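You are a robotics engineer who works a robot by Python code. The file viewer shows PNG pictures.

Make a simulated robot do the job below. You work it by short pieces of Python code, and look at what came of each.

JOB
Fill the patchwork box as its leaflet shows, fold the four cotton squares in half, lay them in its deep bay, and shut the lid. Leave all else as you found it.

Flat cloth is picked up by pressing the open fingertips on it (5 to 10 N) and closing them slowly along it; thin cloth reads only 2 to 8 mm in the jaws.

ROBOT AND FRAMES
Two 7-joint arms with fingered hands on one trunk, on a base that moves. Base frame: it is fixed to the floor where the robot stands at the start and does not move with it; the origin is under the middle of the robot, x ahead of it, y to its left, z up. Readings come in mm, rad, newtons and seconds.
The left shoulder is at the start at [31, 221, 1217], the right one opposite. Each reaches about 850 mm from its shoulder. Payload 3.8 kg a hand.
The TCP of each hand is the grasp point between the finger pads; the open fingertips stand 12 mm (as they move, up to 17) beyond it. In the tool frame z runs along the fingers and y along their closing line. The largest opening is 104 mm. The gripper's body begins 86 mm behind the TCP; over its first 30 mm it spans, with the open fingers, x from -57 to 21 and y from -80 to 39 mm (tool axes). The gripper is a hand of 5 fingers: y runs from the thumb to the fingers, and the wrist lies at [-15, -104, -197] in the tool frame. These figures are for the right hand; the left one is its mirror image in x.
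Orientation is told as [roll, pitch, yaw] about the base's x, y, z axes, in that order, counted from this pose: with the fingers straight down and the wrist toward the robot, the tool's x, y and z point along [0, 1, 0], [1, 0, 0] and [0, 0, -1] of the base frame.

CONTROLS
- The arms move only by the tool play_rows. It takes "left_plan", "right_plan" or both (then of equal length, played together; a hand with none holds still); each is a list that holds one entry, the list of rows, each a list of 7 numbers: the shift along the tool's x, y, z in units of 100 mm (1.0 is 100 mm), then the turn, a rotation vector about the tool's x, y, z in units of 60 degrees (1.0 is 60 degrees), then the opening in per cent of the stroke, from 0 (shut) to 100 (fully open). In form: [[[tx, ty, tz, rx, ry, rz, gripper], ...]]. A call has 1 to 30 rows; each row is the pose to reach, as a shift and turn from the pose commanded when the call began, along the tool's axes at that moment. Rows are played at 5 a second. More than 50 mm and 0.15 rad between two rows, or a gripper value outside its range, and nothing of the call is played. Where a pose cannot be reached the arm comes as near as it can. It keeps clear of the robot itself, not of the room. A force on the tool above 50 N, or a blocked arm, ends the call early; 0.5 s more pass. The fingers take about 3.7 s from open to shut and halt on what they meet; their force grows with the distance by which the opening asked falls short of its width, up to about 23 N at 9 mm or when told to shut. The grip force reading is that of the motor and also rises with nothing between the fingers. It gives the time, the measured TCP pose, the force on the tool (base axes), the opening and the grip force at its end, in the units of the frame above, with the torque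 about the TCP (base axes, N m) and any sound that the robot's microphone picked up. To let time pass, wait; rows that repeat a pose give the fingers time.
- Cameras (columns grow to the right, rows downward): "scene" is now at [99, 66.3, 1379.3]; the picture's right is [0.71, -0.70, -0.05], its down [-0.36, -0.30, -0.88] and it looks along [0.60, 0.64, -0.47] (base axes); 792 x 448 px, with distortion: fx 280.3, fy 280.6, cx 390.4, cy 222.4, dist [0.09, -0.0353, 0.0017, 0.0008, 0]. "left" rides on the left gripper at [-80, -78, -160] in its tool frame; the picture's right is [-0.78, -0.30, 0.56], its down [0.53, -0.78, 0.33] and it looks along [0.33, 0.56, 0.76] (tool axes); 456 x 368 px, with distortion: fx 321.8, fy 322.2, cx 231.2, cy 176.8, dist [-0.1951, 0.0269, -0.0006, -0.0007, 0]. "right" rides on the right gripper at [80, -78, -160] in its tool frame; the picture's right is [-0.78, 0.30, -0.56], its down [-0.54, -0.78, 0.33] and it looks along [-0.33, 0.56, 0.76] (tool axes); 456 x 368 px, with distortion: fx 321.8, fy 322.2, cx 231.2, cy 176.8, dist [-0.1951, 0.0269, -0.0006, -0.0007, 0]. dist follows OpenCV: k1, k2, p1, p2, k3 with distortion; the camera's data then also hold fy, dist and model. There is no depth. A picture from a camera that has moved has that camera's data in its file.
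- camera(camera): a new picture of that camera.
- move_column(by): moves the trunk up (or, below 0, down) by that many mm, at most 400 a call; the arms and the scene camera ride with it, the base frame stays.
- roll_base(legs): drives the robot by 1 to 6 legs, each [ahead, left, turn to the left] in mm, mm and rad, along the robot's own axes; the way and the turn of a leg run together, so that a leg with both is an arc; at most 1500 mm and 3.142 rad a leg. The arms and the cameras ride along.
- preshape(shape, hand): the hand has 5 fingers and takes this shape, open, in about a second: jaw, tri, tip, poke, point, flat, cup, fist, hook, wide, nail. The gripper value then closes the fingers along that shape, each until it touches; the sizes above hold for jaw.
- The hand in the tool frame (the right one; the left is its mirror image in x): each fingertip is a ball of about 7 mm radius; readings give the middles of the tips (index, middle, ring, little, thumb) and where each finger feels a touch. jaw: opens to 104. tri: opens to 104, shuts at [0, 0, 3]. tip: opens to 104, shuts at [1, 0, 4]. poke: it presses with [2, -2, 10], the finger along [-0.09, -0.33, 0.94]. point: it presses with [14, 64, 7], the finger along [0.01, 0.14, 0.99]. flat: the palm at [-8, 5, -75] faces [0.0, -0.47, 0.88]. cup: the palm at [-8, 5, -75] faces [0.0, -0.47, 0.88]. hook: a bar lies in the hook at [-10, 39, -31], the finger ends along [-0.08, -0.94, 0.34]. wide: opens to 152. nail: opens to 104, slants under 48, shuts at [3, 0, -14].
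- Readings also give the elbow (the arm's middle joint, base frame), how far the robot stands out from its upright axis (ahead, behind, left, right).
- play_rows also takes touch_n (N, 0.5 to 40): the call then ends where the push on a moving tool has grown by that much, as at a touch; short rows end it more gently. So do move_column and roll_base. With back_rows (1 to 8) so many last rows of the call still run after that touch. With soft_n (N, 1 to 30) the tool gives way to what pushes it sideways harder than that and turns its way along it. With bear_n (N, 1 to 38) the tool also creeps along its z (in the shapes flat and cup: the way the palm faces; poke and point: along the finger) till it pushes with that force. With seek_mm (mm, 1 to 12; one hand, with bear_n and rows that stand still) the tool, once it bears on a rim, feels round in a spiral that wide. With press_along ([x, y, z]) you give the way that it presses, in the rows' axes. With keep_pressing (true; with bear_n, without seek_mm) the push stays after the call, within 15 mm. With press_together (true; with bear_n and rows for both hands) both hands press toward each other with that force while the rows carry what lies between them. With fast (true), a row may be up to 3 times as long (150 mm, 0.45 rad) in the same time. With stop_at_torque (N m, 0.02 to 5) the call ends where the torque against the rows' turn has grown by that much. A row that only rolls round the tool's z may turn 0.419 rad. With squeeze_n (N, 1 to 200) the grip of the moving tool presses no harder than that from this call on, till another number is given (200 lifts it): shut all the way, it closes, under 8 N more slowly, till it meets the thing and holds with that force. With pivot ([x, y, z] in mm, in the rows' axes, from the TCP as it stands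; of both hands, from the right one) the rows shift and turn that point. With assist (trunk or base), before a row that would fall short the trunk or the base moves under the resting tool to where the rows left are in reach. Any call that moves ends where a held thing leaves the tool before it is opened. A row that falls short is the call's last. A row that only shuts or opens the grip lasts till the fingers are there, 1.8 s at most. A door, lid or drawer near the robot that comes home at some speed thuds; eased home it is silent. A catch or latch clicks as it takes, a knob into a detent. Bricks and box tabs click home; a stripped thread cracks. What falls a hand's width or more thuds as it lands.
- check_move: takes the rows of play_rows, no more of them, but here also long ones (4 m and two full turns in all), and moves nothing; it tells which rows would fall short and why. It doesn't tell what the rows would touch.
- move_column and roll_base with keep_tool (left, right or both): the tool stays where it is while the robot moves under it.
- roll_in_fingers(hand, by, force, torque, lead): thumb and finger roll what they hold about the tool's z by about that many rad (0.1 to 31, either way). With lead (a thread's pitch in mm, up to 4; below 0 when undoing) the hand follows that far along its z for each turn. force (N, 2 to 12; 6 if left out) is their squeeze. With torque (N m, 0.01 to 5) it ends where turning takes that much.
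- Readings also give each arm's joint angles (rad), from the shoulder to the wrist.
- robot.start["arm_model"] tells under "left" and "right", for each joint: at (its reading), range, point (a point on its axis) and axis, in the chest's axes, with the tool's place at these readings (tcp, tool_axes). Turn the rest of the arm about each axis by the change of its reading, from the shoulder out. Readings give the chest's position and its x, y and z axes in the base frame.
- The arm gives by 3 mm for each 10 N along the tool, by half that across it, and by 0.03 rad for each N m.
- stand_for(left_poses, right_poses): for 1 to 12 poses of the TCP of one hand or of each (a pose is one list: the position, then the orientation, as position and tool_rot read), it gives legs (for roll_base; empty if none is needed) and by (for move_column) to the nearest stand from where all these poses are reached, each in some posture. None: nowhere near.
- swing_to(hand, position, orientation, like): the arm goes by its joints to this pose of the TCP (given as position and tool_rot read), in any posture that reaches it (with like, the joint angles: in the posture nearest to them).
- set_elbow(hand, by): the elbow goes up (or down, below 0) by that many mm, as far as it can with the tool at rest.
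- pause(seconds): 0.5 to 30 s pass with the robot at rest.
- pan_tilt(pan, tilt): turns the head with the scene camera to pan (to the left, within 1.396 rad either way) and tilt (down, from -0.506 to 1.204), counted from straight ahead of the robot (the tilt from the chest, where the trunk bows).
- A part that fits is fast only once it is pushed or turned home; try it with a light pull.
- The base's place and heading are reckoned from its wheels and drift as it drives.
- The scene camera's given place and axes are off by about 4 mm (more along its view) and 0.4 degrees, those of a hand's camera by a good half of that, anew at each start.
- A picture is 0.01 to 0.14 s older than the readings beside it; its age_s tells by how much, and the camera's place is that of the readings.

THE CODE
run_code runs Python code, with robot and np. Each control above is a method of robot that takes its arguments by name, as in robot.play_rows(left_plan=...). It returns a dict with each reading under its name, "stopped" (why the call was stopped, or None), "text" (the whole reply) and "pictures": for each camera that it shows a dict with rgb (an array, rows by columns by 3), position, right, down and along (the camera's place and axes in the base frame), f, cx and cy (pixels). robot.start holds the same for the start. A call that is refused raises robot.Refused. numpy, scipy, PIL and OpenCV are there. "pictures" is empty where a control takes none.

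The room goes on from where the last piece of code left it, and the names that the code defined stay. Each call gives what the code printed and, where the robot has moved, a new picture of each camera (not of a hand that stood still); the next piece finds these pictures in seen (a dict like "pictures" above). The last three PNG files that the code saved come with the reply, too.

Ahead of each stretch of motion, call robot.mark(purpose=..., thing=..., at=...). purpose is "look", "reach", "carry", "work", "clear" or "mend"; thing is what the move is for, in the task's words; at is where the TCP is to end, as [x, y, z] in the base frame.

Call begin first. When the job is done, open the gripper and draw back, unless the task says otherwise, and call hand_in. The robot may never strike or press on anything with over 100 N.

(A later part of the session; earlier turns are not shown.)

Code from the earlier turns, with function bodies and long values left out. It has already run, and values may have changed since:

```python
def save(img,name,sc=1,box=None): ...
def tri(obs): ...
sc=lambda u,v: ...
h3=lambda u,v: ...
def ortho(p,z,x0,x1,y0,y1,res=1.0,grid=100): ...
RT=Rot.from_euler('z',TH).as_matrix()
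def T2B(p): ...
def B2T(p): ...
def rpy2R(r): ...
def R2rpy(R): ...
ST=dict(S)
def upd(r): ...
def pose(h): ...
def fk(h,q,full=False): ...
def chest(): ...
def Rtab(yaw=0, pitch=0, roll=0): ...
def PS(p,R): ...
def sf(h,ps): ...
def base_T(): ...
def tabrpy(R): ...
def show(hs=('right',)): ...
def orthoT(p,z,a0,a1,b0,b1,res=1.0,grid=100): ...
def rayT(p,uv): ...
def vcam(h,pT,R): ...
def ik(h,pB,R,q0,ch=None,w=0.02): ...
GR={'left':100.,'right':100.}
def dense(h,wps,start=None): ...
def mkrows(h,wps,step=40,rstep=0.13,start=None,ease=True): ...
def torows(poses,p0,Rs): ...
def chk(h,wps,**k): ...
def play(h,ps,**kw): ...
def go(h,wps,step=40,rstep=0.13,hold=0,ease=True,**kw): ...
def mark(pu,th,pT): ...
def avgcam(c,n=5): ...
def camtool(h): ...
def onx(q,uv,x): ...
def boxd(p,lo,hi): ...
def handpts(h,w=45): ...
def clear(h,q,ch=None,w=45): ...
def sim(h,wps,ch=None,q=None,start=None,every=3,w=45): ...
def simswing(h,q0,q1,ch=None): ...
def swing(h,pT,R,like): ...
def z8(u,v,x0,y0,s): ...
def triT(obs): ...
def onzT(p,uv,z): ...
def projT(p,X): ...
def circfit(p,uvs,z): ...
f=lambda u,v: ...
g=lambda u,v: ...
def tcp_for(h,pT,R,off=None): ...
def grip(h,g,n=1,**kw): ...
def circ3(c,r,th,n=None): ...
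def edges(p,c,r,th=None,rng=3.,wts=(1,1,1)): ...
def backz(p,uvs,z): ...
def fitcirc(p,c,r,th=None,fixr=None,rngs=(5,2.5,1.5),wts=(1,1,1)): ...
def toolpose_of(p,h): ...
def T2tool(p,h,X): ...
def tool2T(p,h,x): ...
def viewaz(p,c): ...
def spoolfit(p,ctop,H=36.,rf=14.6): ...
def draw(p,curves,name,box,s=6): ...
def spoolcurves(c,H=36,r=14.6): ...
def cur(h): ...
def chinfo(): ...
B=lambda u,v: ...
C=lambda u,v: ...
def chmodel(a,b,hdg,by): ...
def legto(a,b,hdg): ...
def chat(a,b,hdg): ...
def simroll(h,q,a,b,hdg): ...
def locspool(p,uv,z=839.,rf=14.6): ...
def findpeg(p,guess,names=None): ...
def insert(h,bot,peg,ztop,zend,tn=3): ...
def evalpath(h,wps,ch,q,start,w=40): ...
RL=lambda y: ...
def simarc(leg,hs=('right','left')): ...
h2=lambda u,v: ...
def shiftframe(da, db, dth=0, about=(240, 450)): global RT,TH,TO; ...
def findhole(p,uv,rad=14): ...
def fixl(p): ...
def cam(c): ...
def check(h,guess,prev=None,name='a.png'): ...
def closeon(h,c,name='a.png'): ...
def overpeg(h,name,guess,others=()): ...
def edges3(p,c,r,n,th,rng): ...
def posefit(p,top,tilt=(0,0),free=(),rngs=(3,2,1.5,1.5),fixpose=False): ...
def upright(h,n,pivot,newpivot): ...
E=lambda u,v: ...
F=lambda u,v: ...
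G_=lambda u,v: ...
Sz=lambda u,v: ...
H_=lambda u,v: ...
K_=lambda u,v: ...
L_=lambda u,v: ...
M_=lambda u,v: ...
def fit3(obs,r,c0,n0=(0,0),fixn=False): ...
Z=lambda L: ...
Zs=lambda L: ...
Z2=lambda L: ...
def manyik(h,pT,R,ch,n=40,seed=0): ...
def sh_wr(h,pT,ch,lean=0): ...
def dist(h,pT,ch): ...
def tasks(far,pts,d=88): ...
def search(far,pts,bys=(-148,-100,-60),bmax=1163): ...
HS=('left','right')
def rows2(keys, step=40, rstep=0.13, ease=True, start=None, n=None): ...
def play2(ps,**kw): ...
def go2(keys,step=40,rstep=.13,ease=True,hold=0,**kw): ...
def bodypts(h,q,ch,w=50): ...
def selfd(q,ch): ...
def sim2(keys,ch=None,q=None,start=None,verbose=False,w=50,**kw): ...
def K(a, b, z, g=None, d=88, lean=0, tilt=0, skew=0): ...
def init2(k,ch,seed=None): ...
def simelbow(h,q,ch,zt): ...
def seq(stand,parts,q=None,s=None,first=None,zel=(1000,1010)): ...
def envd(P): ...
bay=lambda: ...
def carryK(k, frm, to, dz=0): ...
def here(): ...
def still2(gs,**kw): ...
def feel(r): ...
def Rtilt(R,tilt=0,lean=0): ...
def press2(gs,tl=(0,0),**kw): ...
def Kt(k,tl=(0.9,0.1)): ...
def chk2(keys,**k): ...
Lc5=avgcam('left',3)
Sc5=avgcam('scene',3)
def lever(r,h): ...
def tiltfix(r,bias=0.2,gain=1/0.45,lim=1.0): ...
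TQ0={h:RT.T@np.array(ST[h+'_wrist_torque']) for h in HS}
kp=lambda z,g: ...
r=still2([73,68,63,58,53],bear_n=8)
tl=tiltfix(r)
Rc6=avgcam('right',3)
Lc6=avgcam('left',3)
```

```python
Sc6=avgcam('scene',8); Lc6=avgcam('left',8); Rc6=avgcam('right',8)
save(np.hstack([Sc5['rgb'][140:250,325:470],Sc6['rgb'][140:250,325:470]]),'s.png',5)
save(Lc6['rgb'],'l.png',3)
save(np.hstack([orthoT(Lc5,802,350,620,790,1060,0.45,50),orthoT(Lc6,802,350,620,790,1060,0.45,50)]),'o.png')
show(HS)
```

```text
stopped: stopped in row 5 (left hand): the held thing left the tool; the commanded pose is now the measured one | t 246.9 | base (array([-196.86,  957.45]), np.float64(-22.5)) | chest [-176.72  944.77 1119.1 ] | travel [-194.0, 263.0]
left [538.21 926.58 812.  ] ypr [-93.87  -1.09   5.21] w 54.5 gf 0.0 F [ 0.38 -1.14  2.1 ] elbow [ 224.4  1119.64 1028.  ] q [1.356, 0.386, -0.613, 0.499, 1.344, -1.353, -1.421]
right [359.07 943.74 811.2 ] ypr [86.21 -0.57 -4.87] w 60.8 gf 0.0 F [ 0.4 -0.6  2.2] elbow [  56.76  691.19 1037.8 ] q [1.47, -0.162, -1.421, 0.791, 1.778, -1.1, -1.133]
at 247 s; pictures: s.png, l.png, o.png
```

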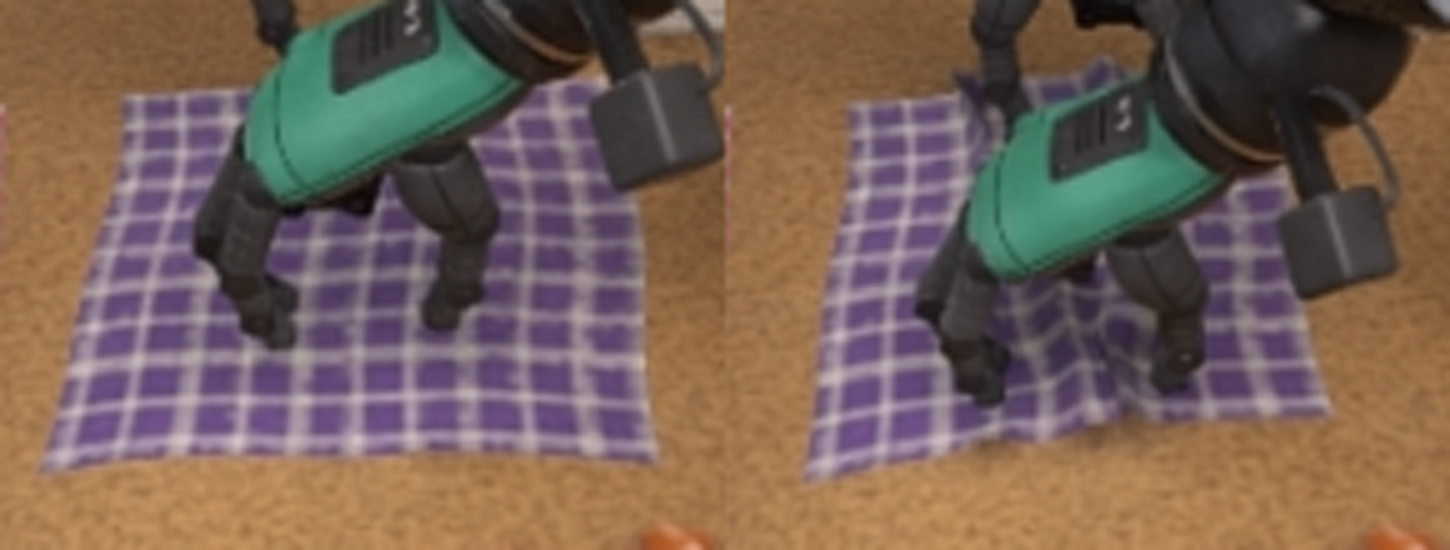

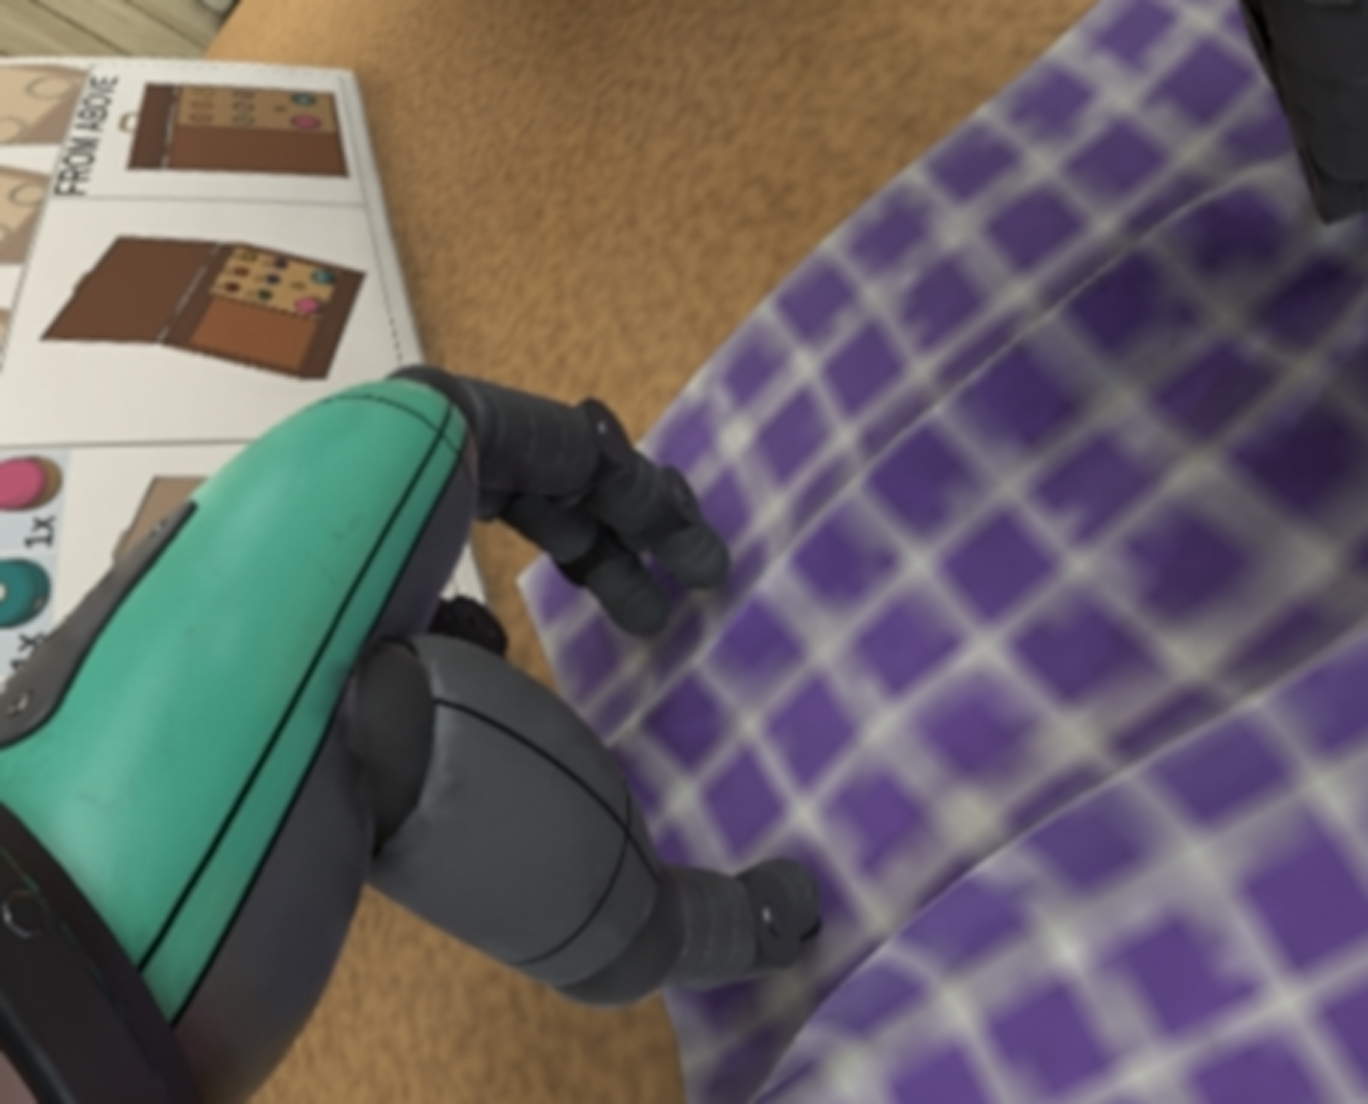

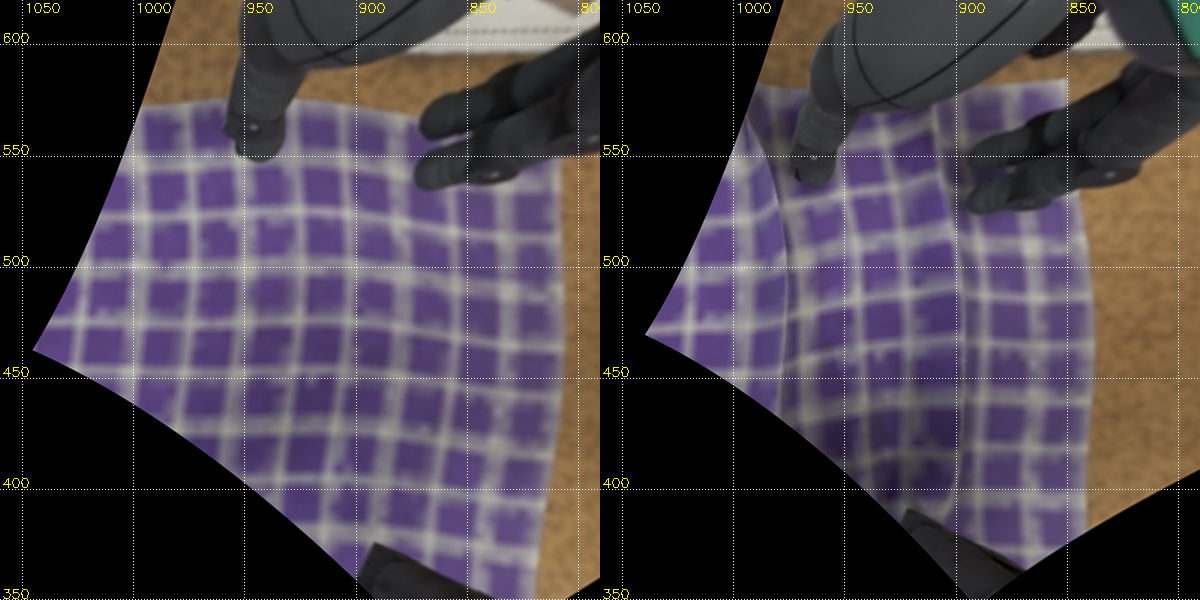

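```python
for h in HS: GR[h]=56
pL,_=cur('left'); pR,_=cur('right')
def kk_(da,db,z,lean,tilt,g=56):
    k=K(0,0,0,g,lean=lean,tilt=tilt,skew=-3.8)
    return {'left':(np.array([pL[0]+da,pL[1]+db,z]),k['left'][1],g),'right':(np.array([pR[0]+da,pR[1]+db,z]),k['right'][1],g)}
keys=[kk_(-45,-42,816.5,1,-7)]
sim2([kk_(0,0,816.5,4,-7)]+keys)
mark('mend','cotton square (purple)',[403,893,816])
go2([kk_(0,0,816.5,4,-7)],rstep=.07)
r=go2(keys,step=7,bear_n=4); show(HS); feel(r)
Sc6=avgcam('scene',4); Lc6=avgcam('left',4); Rc6=avgcam('right',4)
save(Sc6['rgb'][140:270,325:490],'s.png',6)
save(np.hstack([orthoT(Rc6,802,270,620,770,1110,0.6,50),orthoT(Lc6,802,270,620,770,1110,0.6,50)]),'o.png')
```

```text
left {'e': 0, 'arm': (121, 'leaflet'), 'hand': (999,), 'q4': [0.45, 0.77], 'q6': 1.42, 'dq': 0.24, 'el': [219.0, 1117.0, 1011.0]} [1.3, 0.38, -0.71, 0.77, 1.25, -1.42, -1.1]
   right {'e': 0, 'arm': (7, 'lid'), 'hand': (999,), 'q4': [0.79, 1.13], 'q6': 1.11, 'dq': 0.21, 'el': [29.0, 615.0, 1016.0]} [1.4, 0.11, -1.37, 1.13, 1.84, -1.11, -1.09]
   self [69 69 13] rows 4
stopped: None | t 250.9 | base (array([-196.86,  957.45]), np.float64(-22.5)) | chest [-177.1   945.91 1119.6 ] | travel [-194.0, 263.0]
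left [495.36 885.78 815.8 ] ypr [-93.19   6.99   1.32] w 58.0 gf 0.0 F [2.87 2.15 6.1 ] elbow [ 218.52 1115.51 1010.1 ] q [1.297, 0.37, -0.696, 0.761, 1.232, -1.415, -1.103]
right [315.   903.89 815.  ] ypr [86.89 -7.22 -1.2 ] w 57.7 gf 0.1 F [3.14 2.79 7.  ] elbow [  31.76  614.89 1025.8 ] q [1.438, 0.113, -1.44, 1.11, 1.92, -1.079, -1.122]
  left touch [] tq [-0.21 -0.03  0.11] tips [[-8.7, 35.9, 4.6], [9.0, 36.2, 4.9], [0.2, -36.6, 2.9]]
  right touch [None, None, None, None, [3.0, -41.0, 12.0]] tq [-0.24 -0.01  0.12] tips [[9.6, 36.4, 4.1], [-9.0, 36.4, 4.5], [0.1, -37.0, 3.6]]
at 251 s; pictures: scene, right, left, s.png, o.png
```

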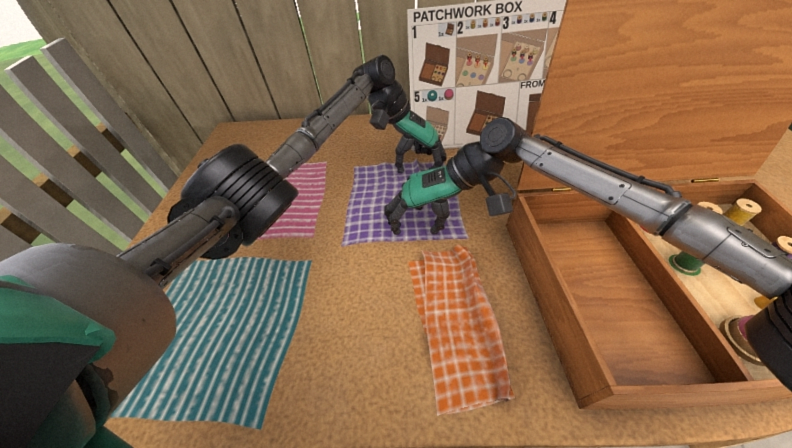

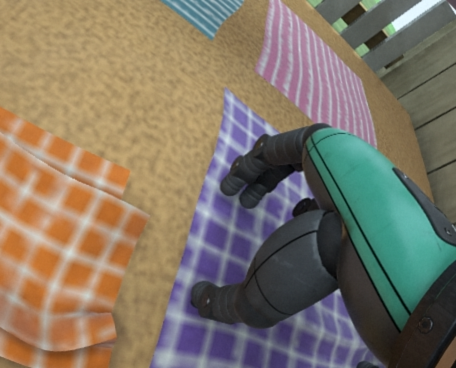

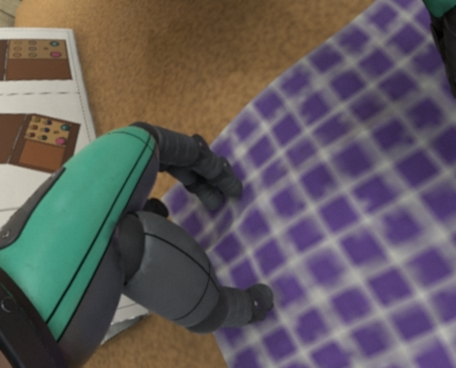

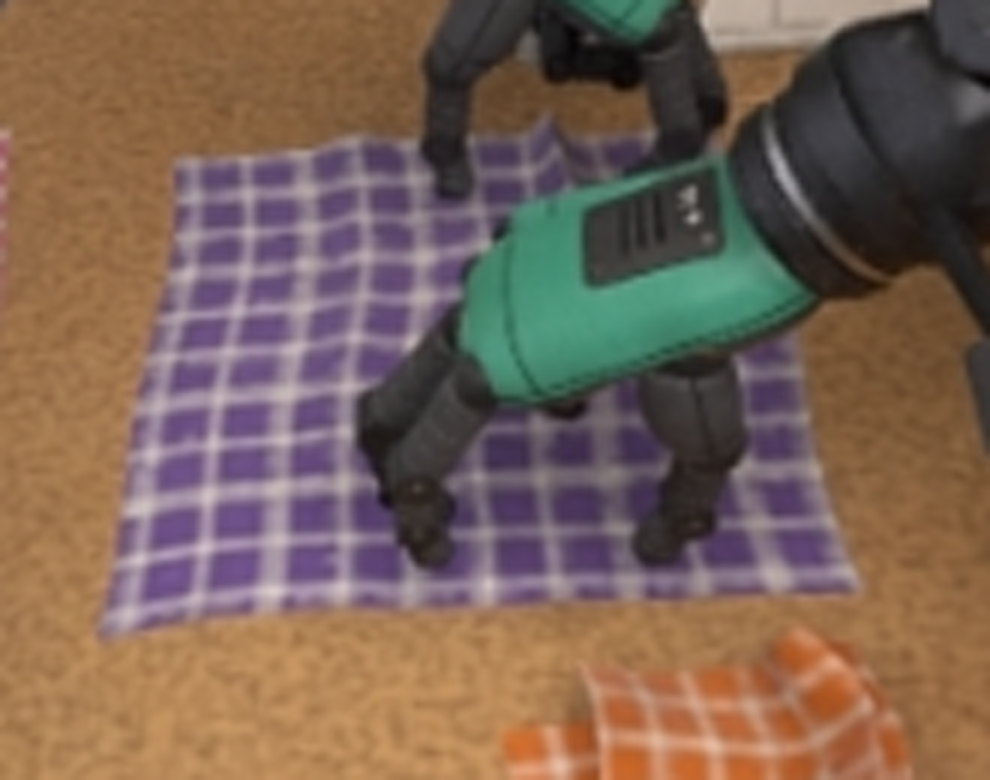

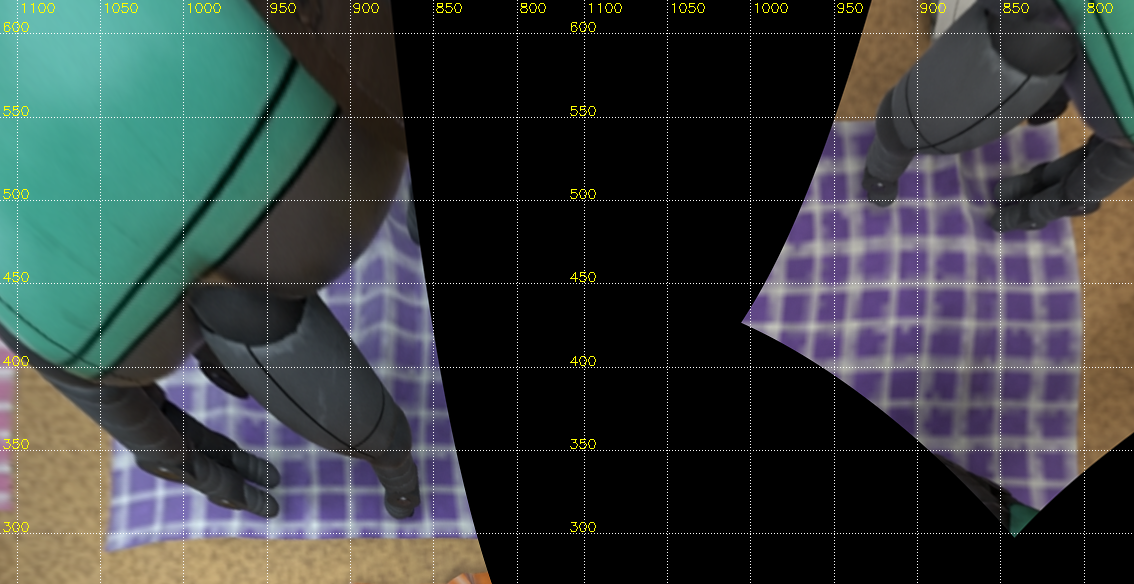

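```python
keys=[Kt(K(408,898,830,62,lean=0.5,tilt=-4,skew=-2,d=89)),Kt(K(421,926,834,90,lean=0,skew=1,d=89),(0.7,-0.3))]
sim2(keys); chk2(keys+[Kt(K(421,926,810,90,lean=0,skew=1,d=89),(0.7,-0.3))])
```

```text
left {'e': 0, 'arm': (133, 'table'), 'hand': (999,), 'q4': [0.81, 0.82], 'q6': 1.42, 'dq': 0.06, 'el': [216.0, 1152.0, 1005.0]} [1.25, 0.48, -0.59, 0.81, 1.34, -1.42, -1.13]
   right {'e': 0, 'arm': (17, 'lid'), 'hand': (999,), 'q4': [0.87, 1.03], 'q6': 1.21, 'dq': 0.16, 'el': [56.0, 670.0, 1053.0]} [1.53, -0.09, -1.47, 0.87, 1.91, -1.21, -1.15]
   self [81 79 20] rows 2
4 every row is in reach
left fingertips at the last pose, as now bent (base frame): [[503.0, 1031.0, 803.0], [519.0, 1038.0, 803.0], [517.0, 1085.0, 862.0], [528.0, 1090.0, 867.0], [482.0, 1101.0, 804.0]]
right fingertips at the last pose, as now bent (base frame): [[313.0, 1024.0, 803.0], [329.0, 1031.0, 803.0], [362.0, 998.0, 862.0], [373.0, 1002.0, 869.0], [351.0, 961.0, 804.0]]
at 251 s; pictures: scene
```

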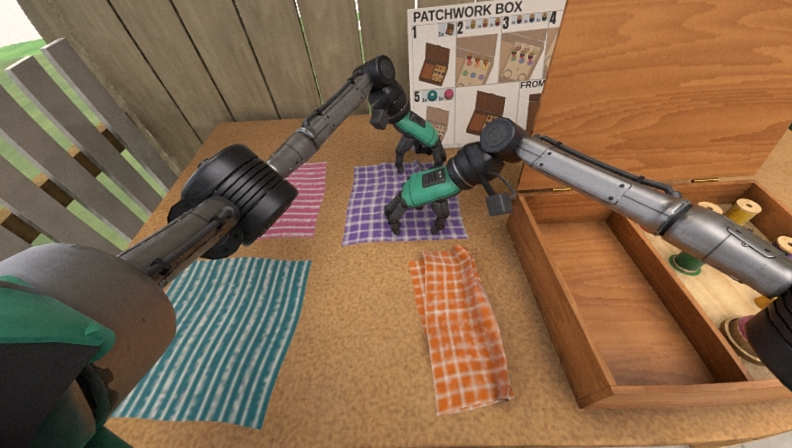

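```python
mark('reach','cotton square (purple)',[421,926,834])
go2([Kt(K(406,896,828,60,lean=1,tilt=-6,skew=-5,d=90))]+keys[1:],step=10,hold=1)
show(HS)
Sc6=avgcam('scene',4); Lc6=avgcam('left',4); Rc6=avgcam('right',4)
save(orthoT(Sc6,802,270,620,770,1110,0.6,50),'s.png')
save(np.hstack([orthoT(Rc6,802,270,620,770,1110,0.6,50),orthoT(Lc6,802,270,620,770,1110,0.6,50)]),'o.png')
```

```text
stopped: None | t 252.8 | base (array([-196.86,  957.45]), np.float64(-22.5)) | chest [-176.46  944.88 1119.5 ] | travel [-194.0, 263.0]
left [508.66 926.85 831.  ] ypr [-89.41  -0.52  -0.63] w 94.4 gf 0.0 F [ 0.09 -0.04  0.  ] elbow [ 216.34 1149.03 1004.9 ] q [1.248, 0.473, -0.578, 0.794, 1.328, -1.431, -1.136]
right [332.14 922.26 830.9 ] ypr [90.39 -0.52  0.  ] w 93.2 gf 0.1 F [ 0.29 -0.34  0.5 ] elbow [  55.67  665.58 1050.  ] q [1.52, -0.079, -1.456, 0.885, 1.895, -1.206, -1.138]
at 253 s; pictures: scene, right, left, s.png, o.png
```

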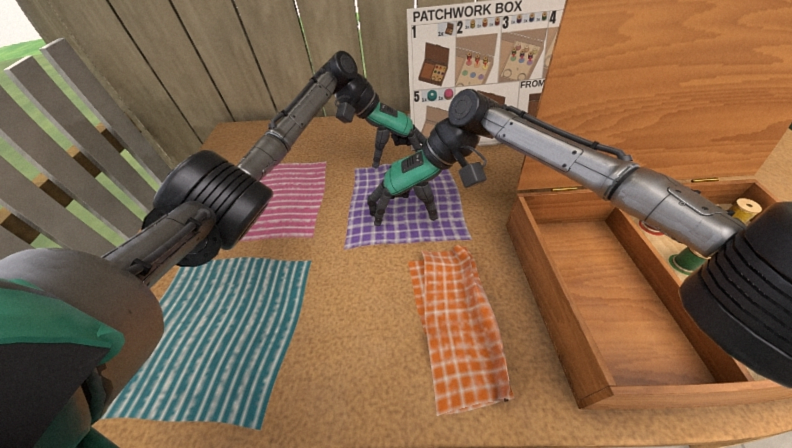

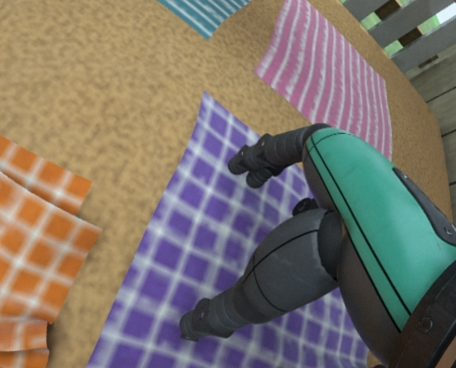

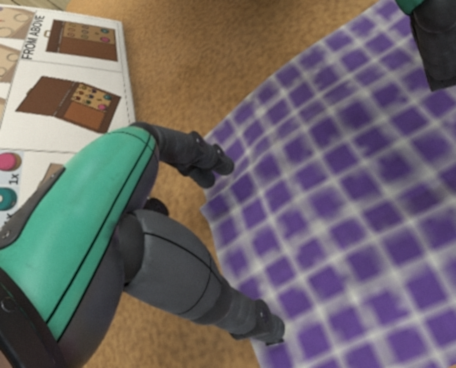

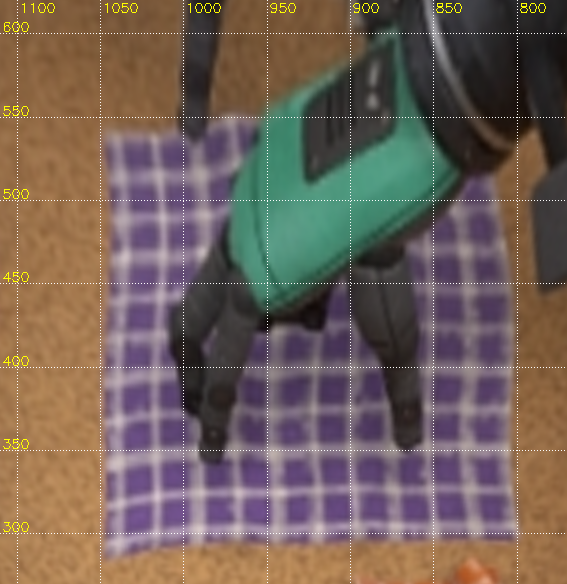

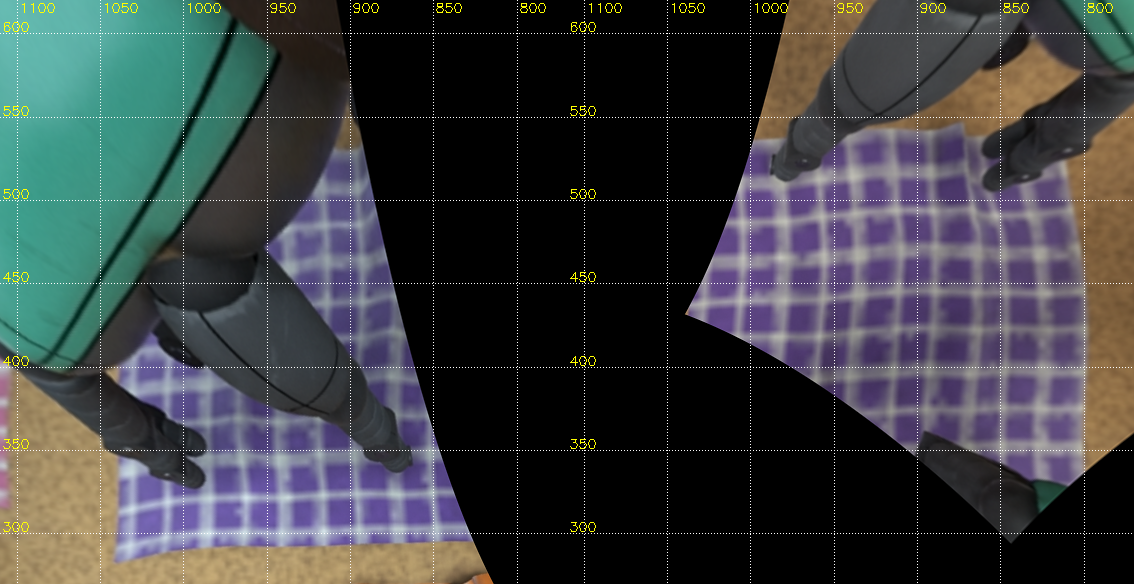

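```python
TQ0={h:RT.T@np.array(ST[h+'_wrist_torque']) for h in HS}
mark('reach','cotton square (purple)',[416.5,920,810])
kp=lambda z,g:Kt(K(416.5,919.8,z,g,skew=2.1,d=89.6),(0.6,-0.3))
go2([kp(822,90),kp(814,90)],step=12)
r=still2([90]*3,bear_n=9); feel(r); tl=tiltfix(r,bias=0.1,gain=1/0.65)
mark('work','cotton square (purple)',[416.5,920,810])
if max(map(abs,tl))>0.35:
    r=press2([90]*2,tl,bear_n=9); feel(r); tl=tiltfix(r,bias=0.1,gain=1/0.65)
r=still2([86,82,78,74],bear_n=9); feel(r); tl=tiltfix(r); print(r.get('left_mean force'),r.get('right_mean force'))
def look3(a0,a1,b0,b1,z=802,n=3):
    global Sx,Lx,Rx_
    Sx=avgcam('scene',n); Lx=avgcam('left',n); Rx_=avgcam('right',n)
    save(np.hstack([orthoT(p_,z,a0,a1,b0,b1,0.7,50) for p_ in (Sx,Rx_,Lx)]),'o.png')
    save(np.hstack([Rx_['rgb'][40:368,90:400],Lx['rgb'][40:368,100:410]]),'h.png',2.4)
look3(260,600,770,1090)
```

```text
left touch [] tq [ 0.04 -0.01 -0.02] tips [[-9.0, 54.1, 4.1], [7.5, 55.1, 4.4], [1.7, -56.1, 2.1]]
  right touch [] tq [0.11 0.05 0.08] tips [[8.4, 54.3, 4.5], [-8.7, 53.1, 3.5], [0.0, -55.2, 3.0]]
   left lever 7 of 53 F 8.1 w 92.3 -> tilt -0.02
   right lever 15 of 53 F 7.8 w 92.7 -> tilt -0.25
  left touch [] tq [-0.22  0.07  0.03] tips [[-8.1, 29.2, 4.2], [9.0, 24.9, 3.4], [-0.9, -16.7, 1.5]]
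  right touch [[12.0, 31.0, 12.0], None, None, None, None] tq [ 0.13  0.05 -0.02] tips [[7.7, 30.5, 4.3], [-8.6, 23.1, 1.8], [0.6, -16.2, 1.9]]
   left lever -25 of 26 F 6.4 w 37.0 -> tilt 0.43
   right lever 16 of 25 F 5.9 w 36.5 -> tilt -0.28
[-0.42, 1.53, 9.97] [0.6, 0.14, 9.63]
at 257 s; pictures: scene, right, left, o.png, h.png
```

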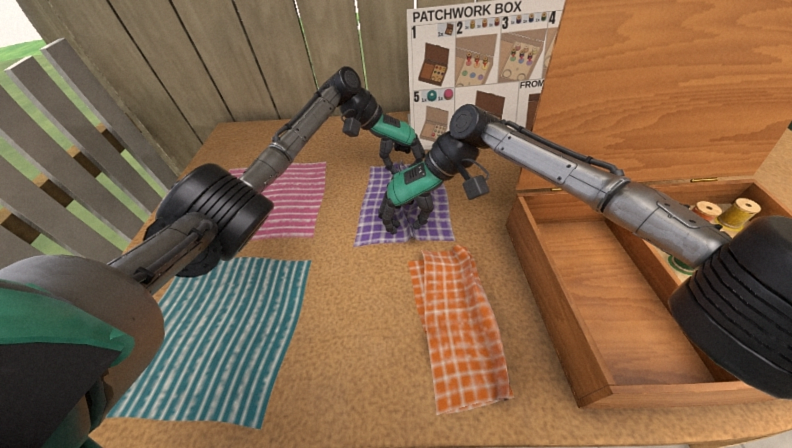

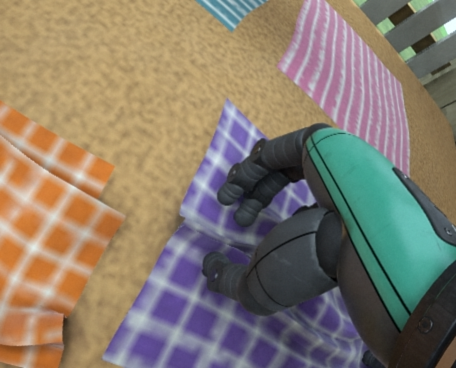

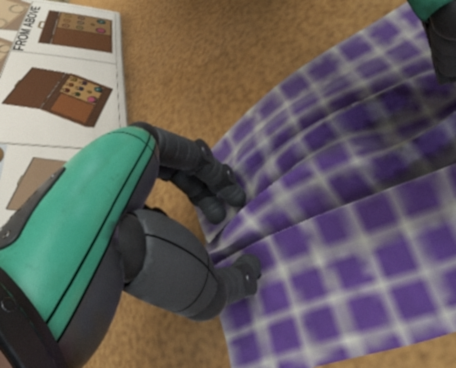

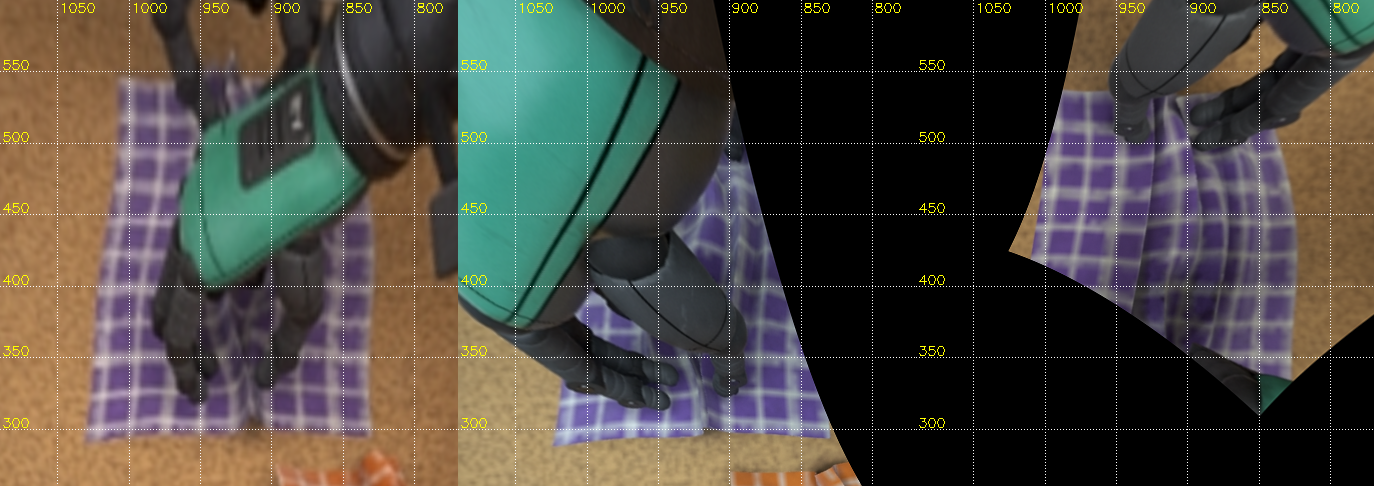

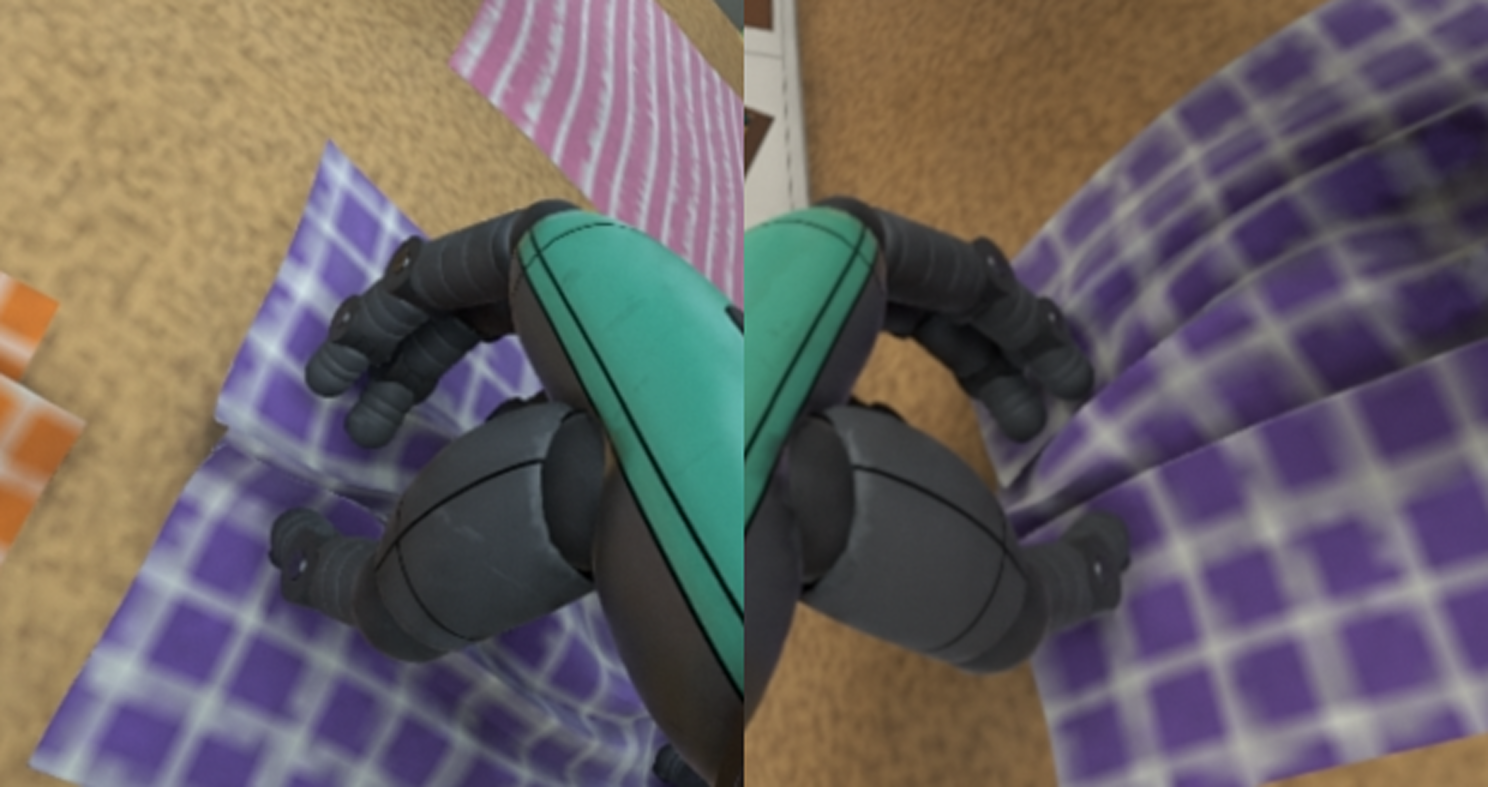

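```python
r=still2([0,0],bear_n=8); show(HS); feel(r)
look3(260,600,770,1090)
```

```text
stopped: None | t 258.4 | base (array([-196.86,  957.45]), np.float64(-22.5)) | chest [-178.03  945.   1119.7 ] | travel [-194.0, 263.0]
left [505.51 920.69 809.7 ] ypr [-87.57  -0.97   0.29] w 16.9 gf 23.0 F [-0.87 -2.56  8.2 ] elbow [ 211.02 1151.61  991.1 ] q [1.19, 0.471, -0.572, 0.827, 1.316, -1.367, -1.119]
right [327.06 917.46 810.2 ] ypr [92.39 -0.29  0.11] w 13.2 gf 23.1 F [2.63 1.6  9.1 ] elbow [  53.21  669.77 1039.  ] q [1.482, -0.087, -1.454, 0.85, 1.881, -1.218, -1.206]
  left touch [] tq [-0.09  0.06  0.  ] tips [[-8.0, 14.2, 2.3], [9.1, 12.9, 1.7], [-2.4, -1.5, -2.7]]
  right touch [] tq [-0.03  0.   -0.01] tips [[8.2, 13.3, 2.6], [-9.0, 8.0, 0.6], [3.4, -1.1, -2.2]]
at 258 s; pictures: scene, right, left, o.png, h.png
```

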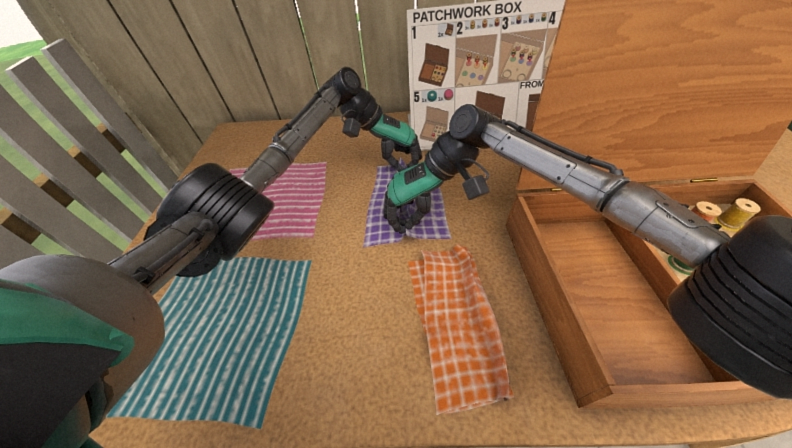

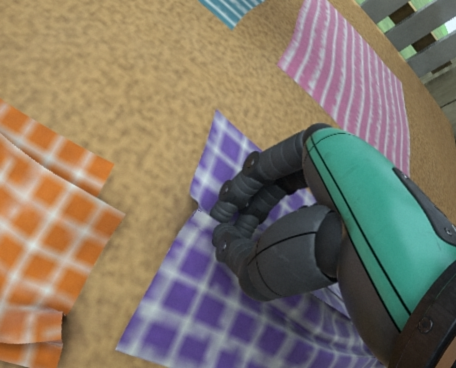

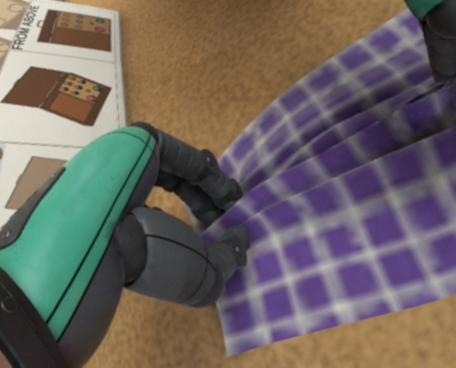

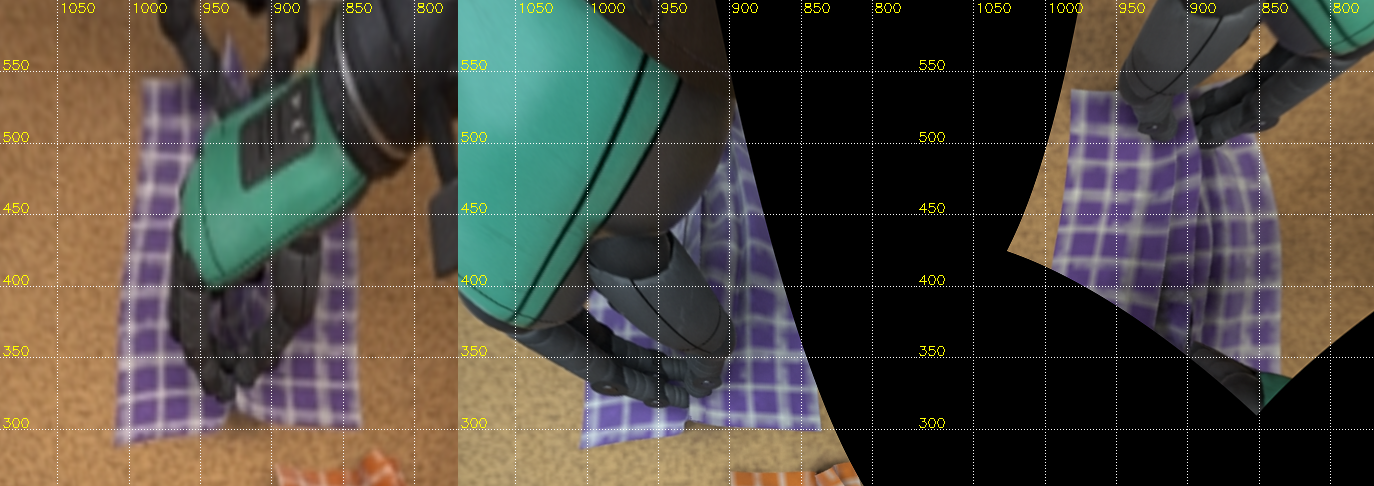

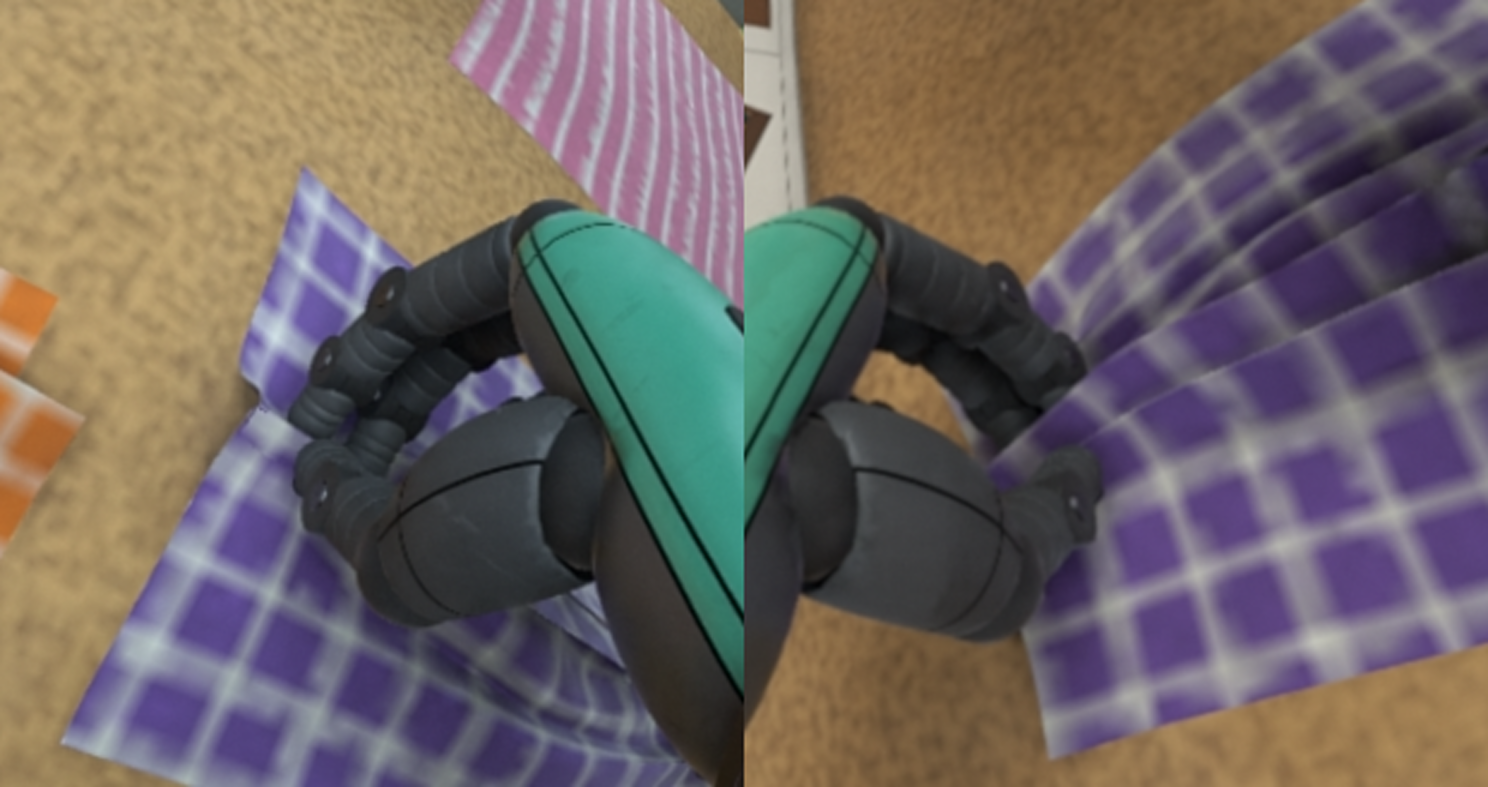

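```python
mark('mend','cotton square (purple)',[416.5,920,810])
r=still2([35,70,98,98],bear_n=5); show(HS); feel(r)
look3(260,600,770,1090)
```

```text
stopped: None | t 262.6 | base (array([-196.9 ,  957.36]), np.float64(-22.5)) | chest [-177.55  945.12 1119.5 ] | travel [-194.0, 263.0]
left [505.35 923.15 809.4 ] ypr [-87.52  -0.69   0.29] w 100.7 gf 0.2 F [-0.69  3.23  6.5 ] elbow [ 210.62 1153.74  990.1 ] q [1.185, 0.476, -0.569, 0.841, 1.312, -1.37, -1.112]
right [327.09 915.49 809.8 ] ypr [92.22 -0.52  0.11] w 102.5 gf 0.0 F [ 1.41 -2.56  4.7 ] elbow [  53.09  666.67 1038.1 ] q [1.478, -0.077, -1.449, 0.862, 1.878, -1.218, -1.203]
  left touch [] tq [0.   0.01 0.04] tips [[-9.4, 58.1, 3.1], [9.2, 62.0, 3.9], [0.3, -59.5, 2.3]]
  right touch [] tq [ 0.22  0.   -0.06] tips [[7.9, 54.6, 3.6], [-8.9, 60.3, 4.3], [0.8, -59.7, 1.5]]
at 263 s; pictures: scene, right, left, o.png, h.png
```

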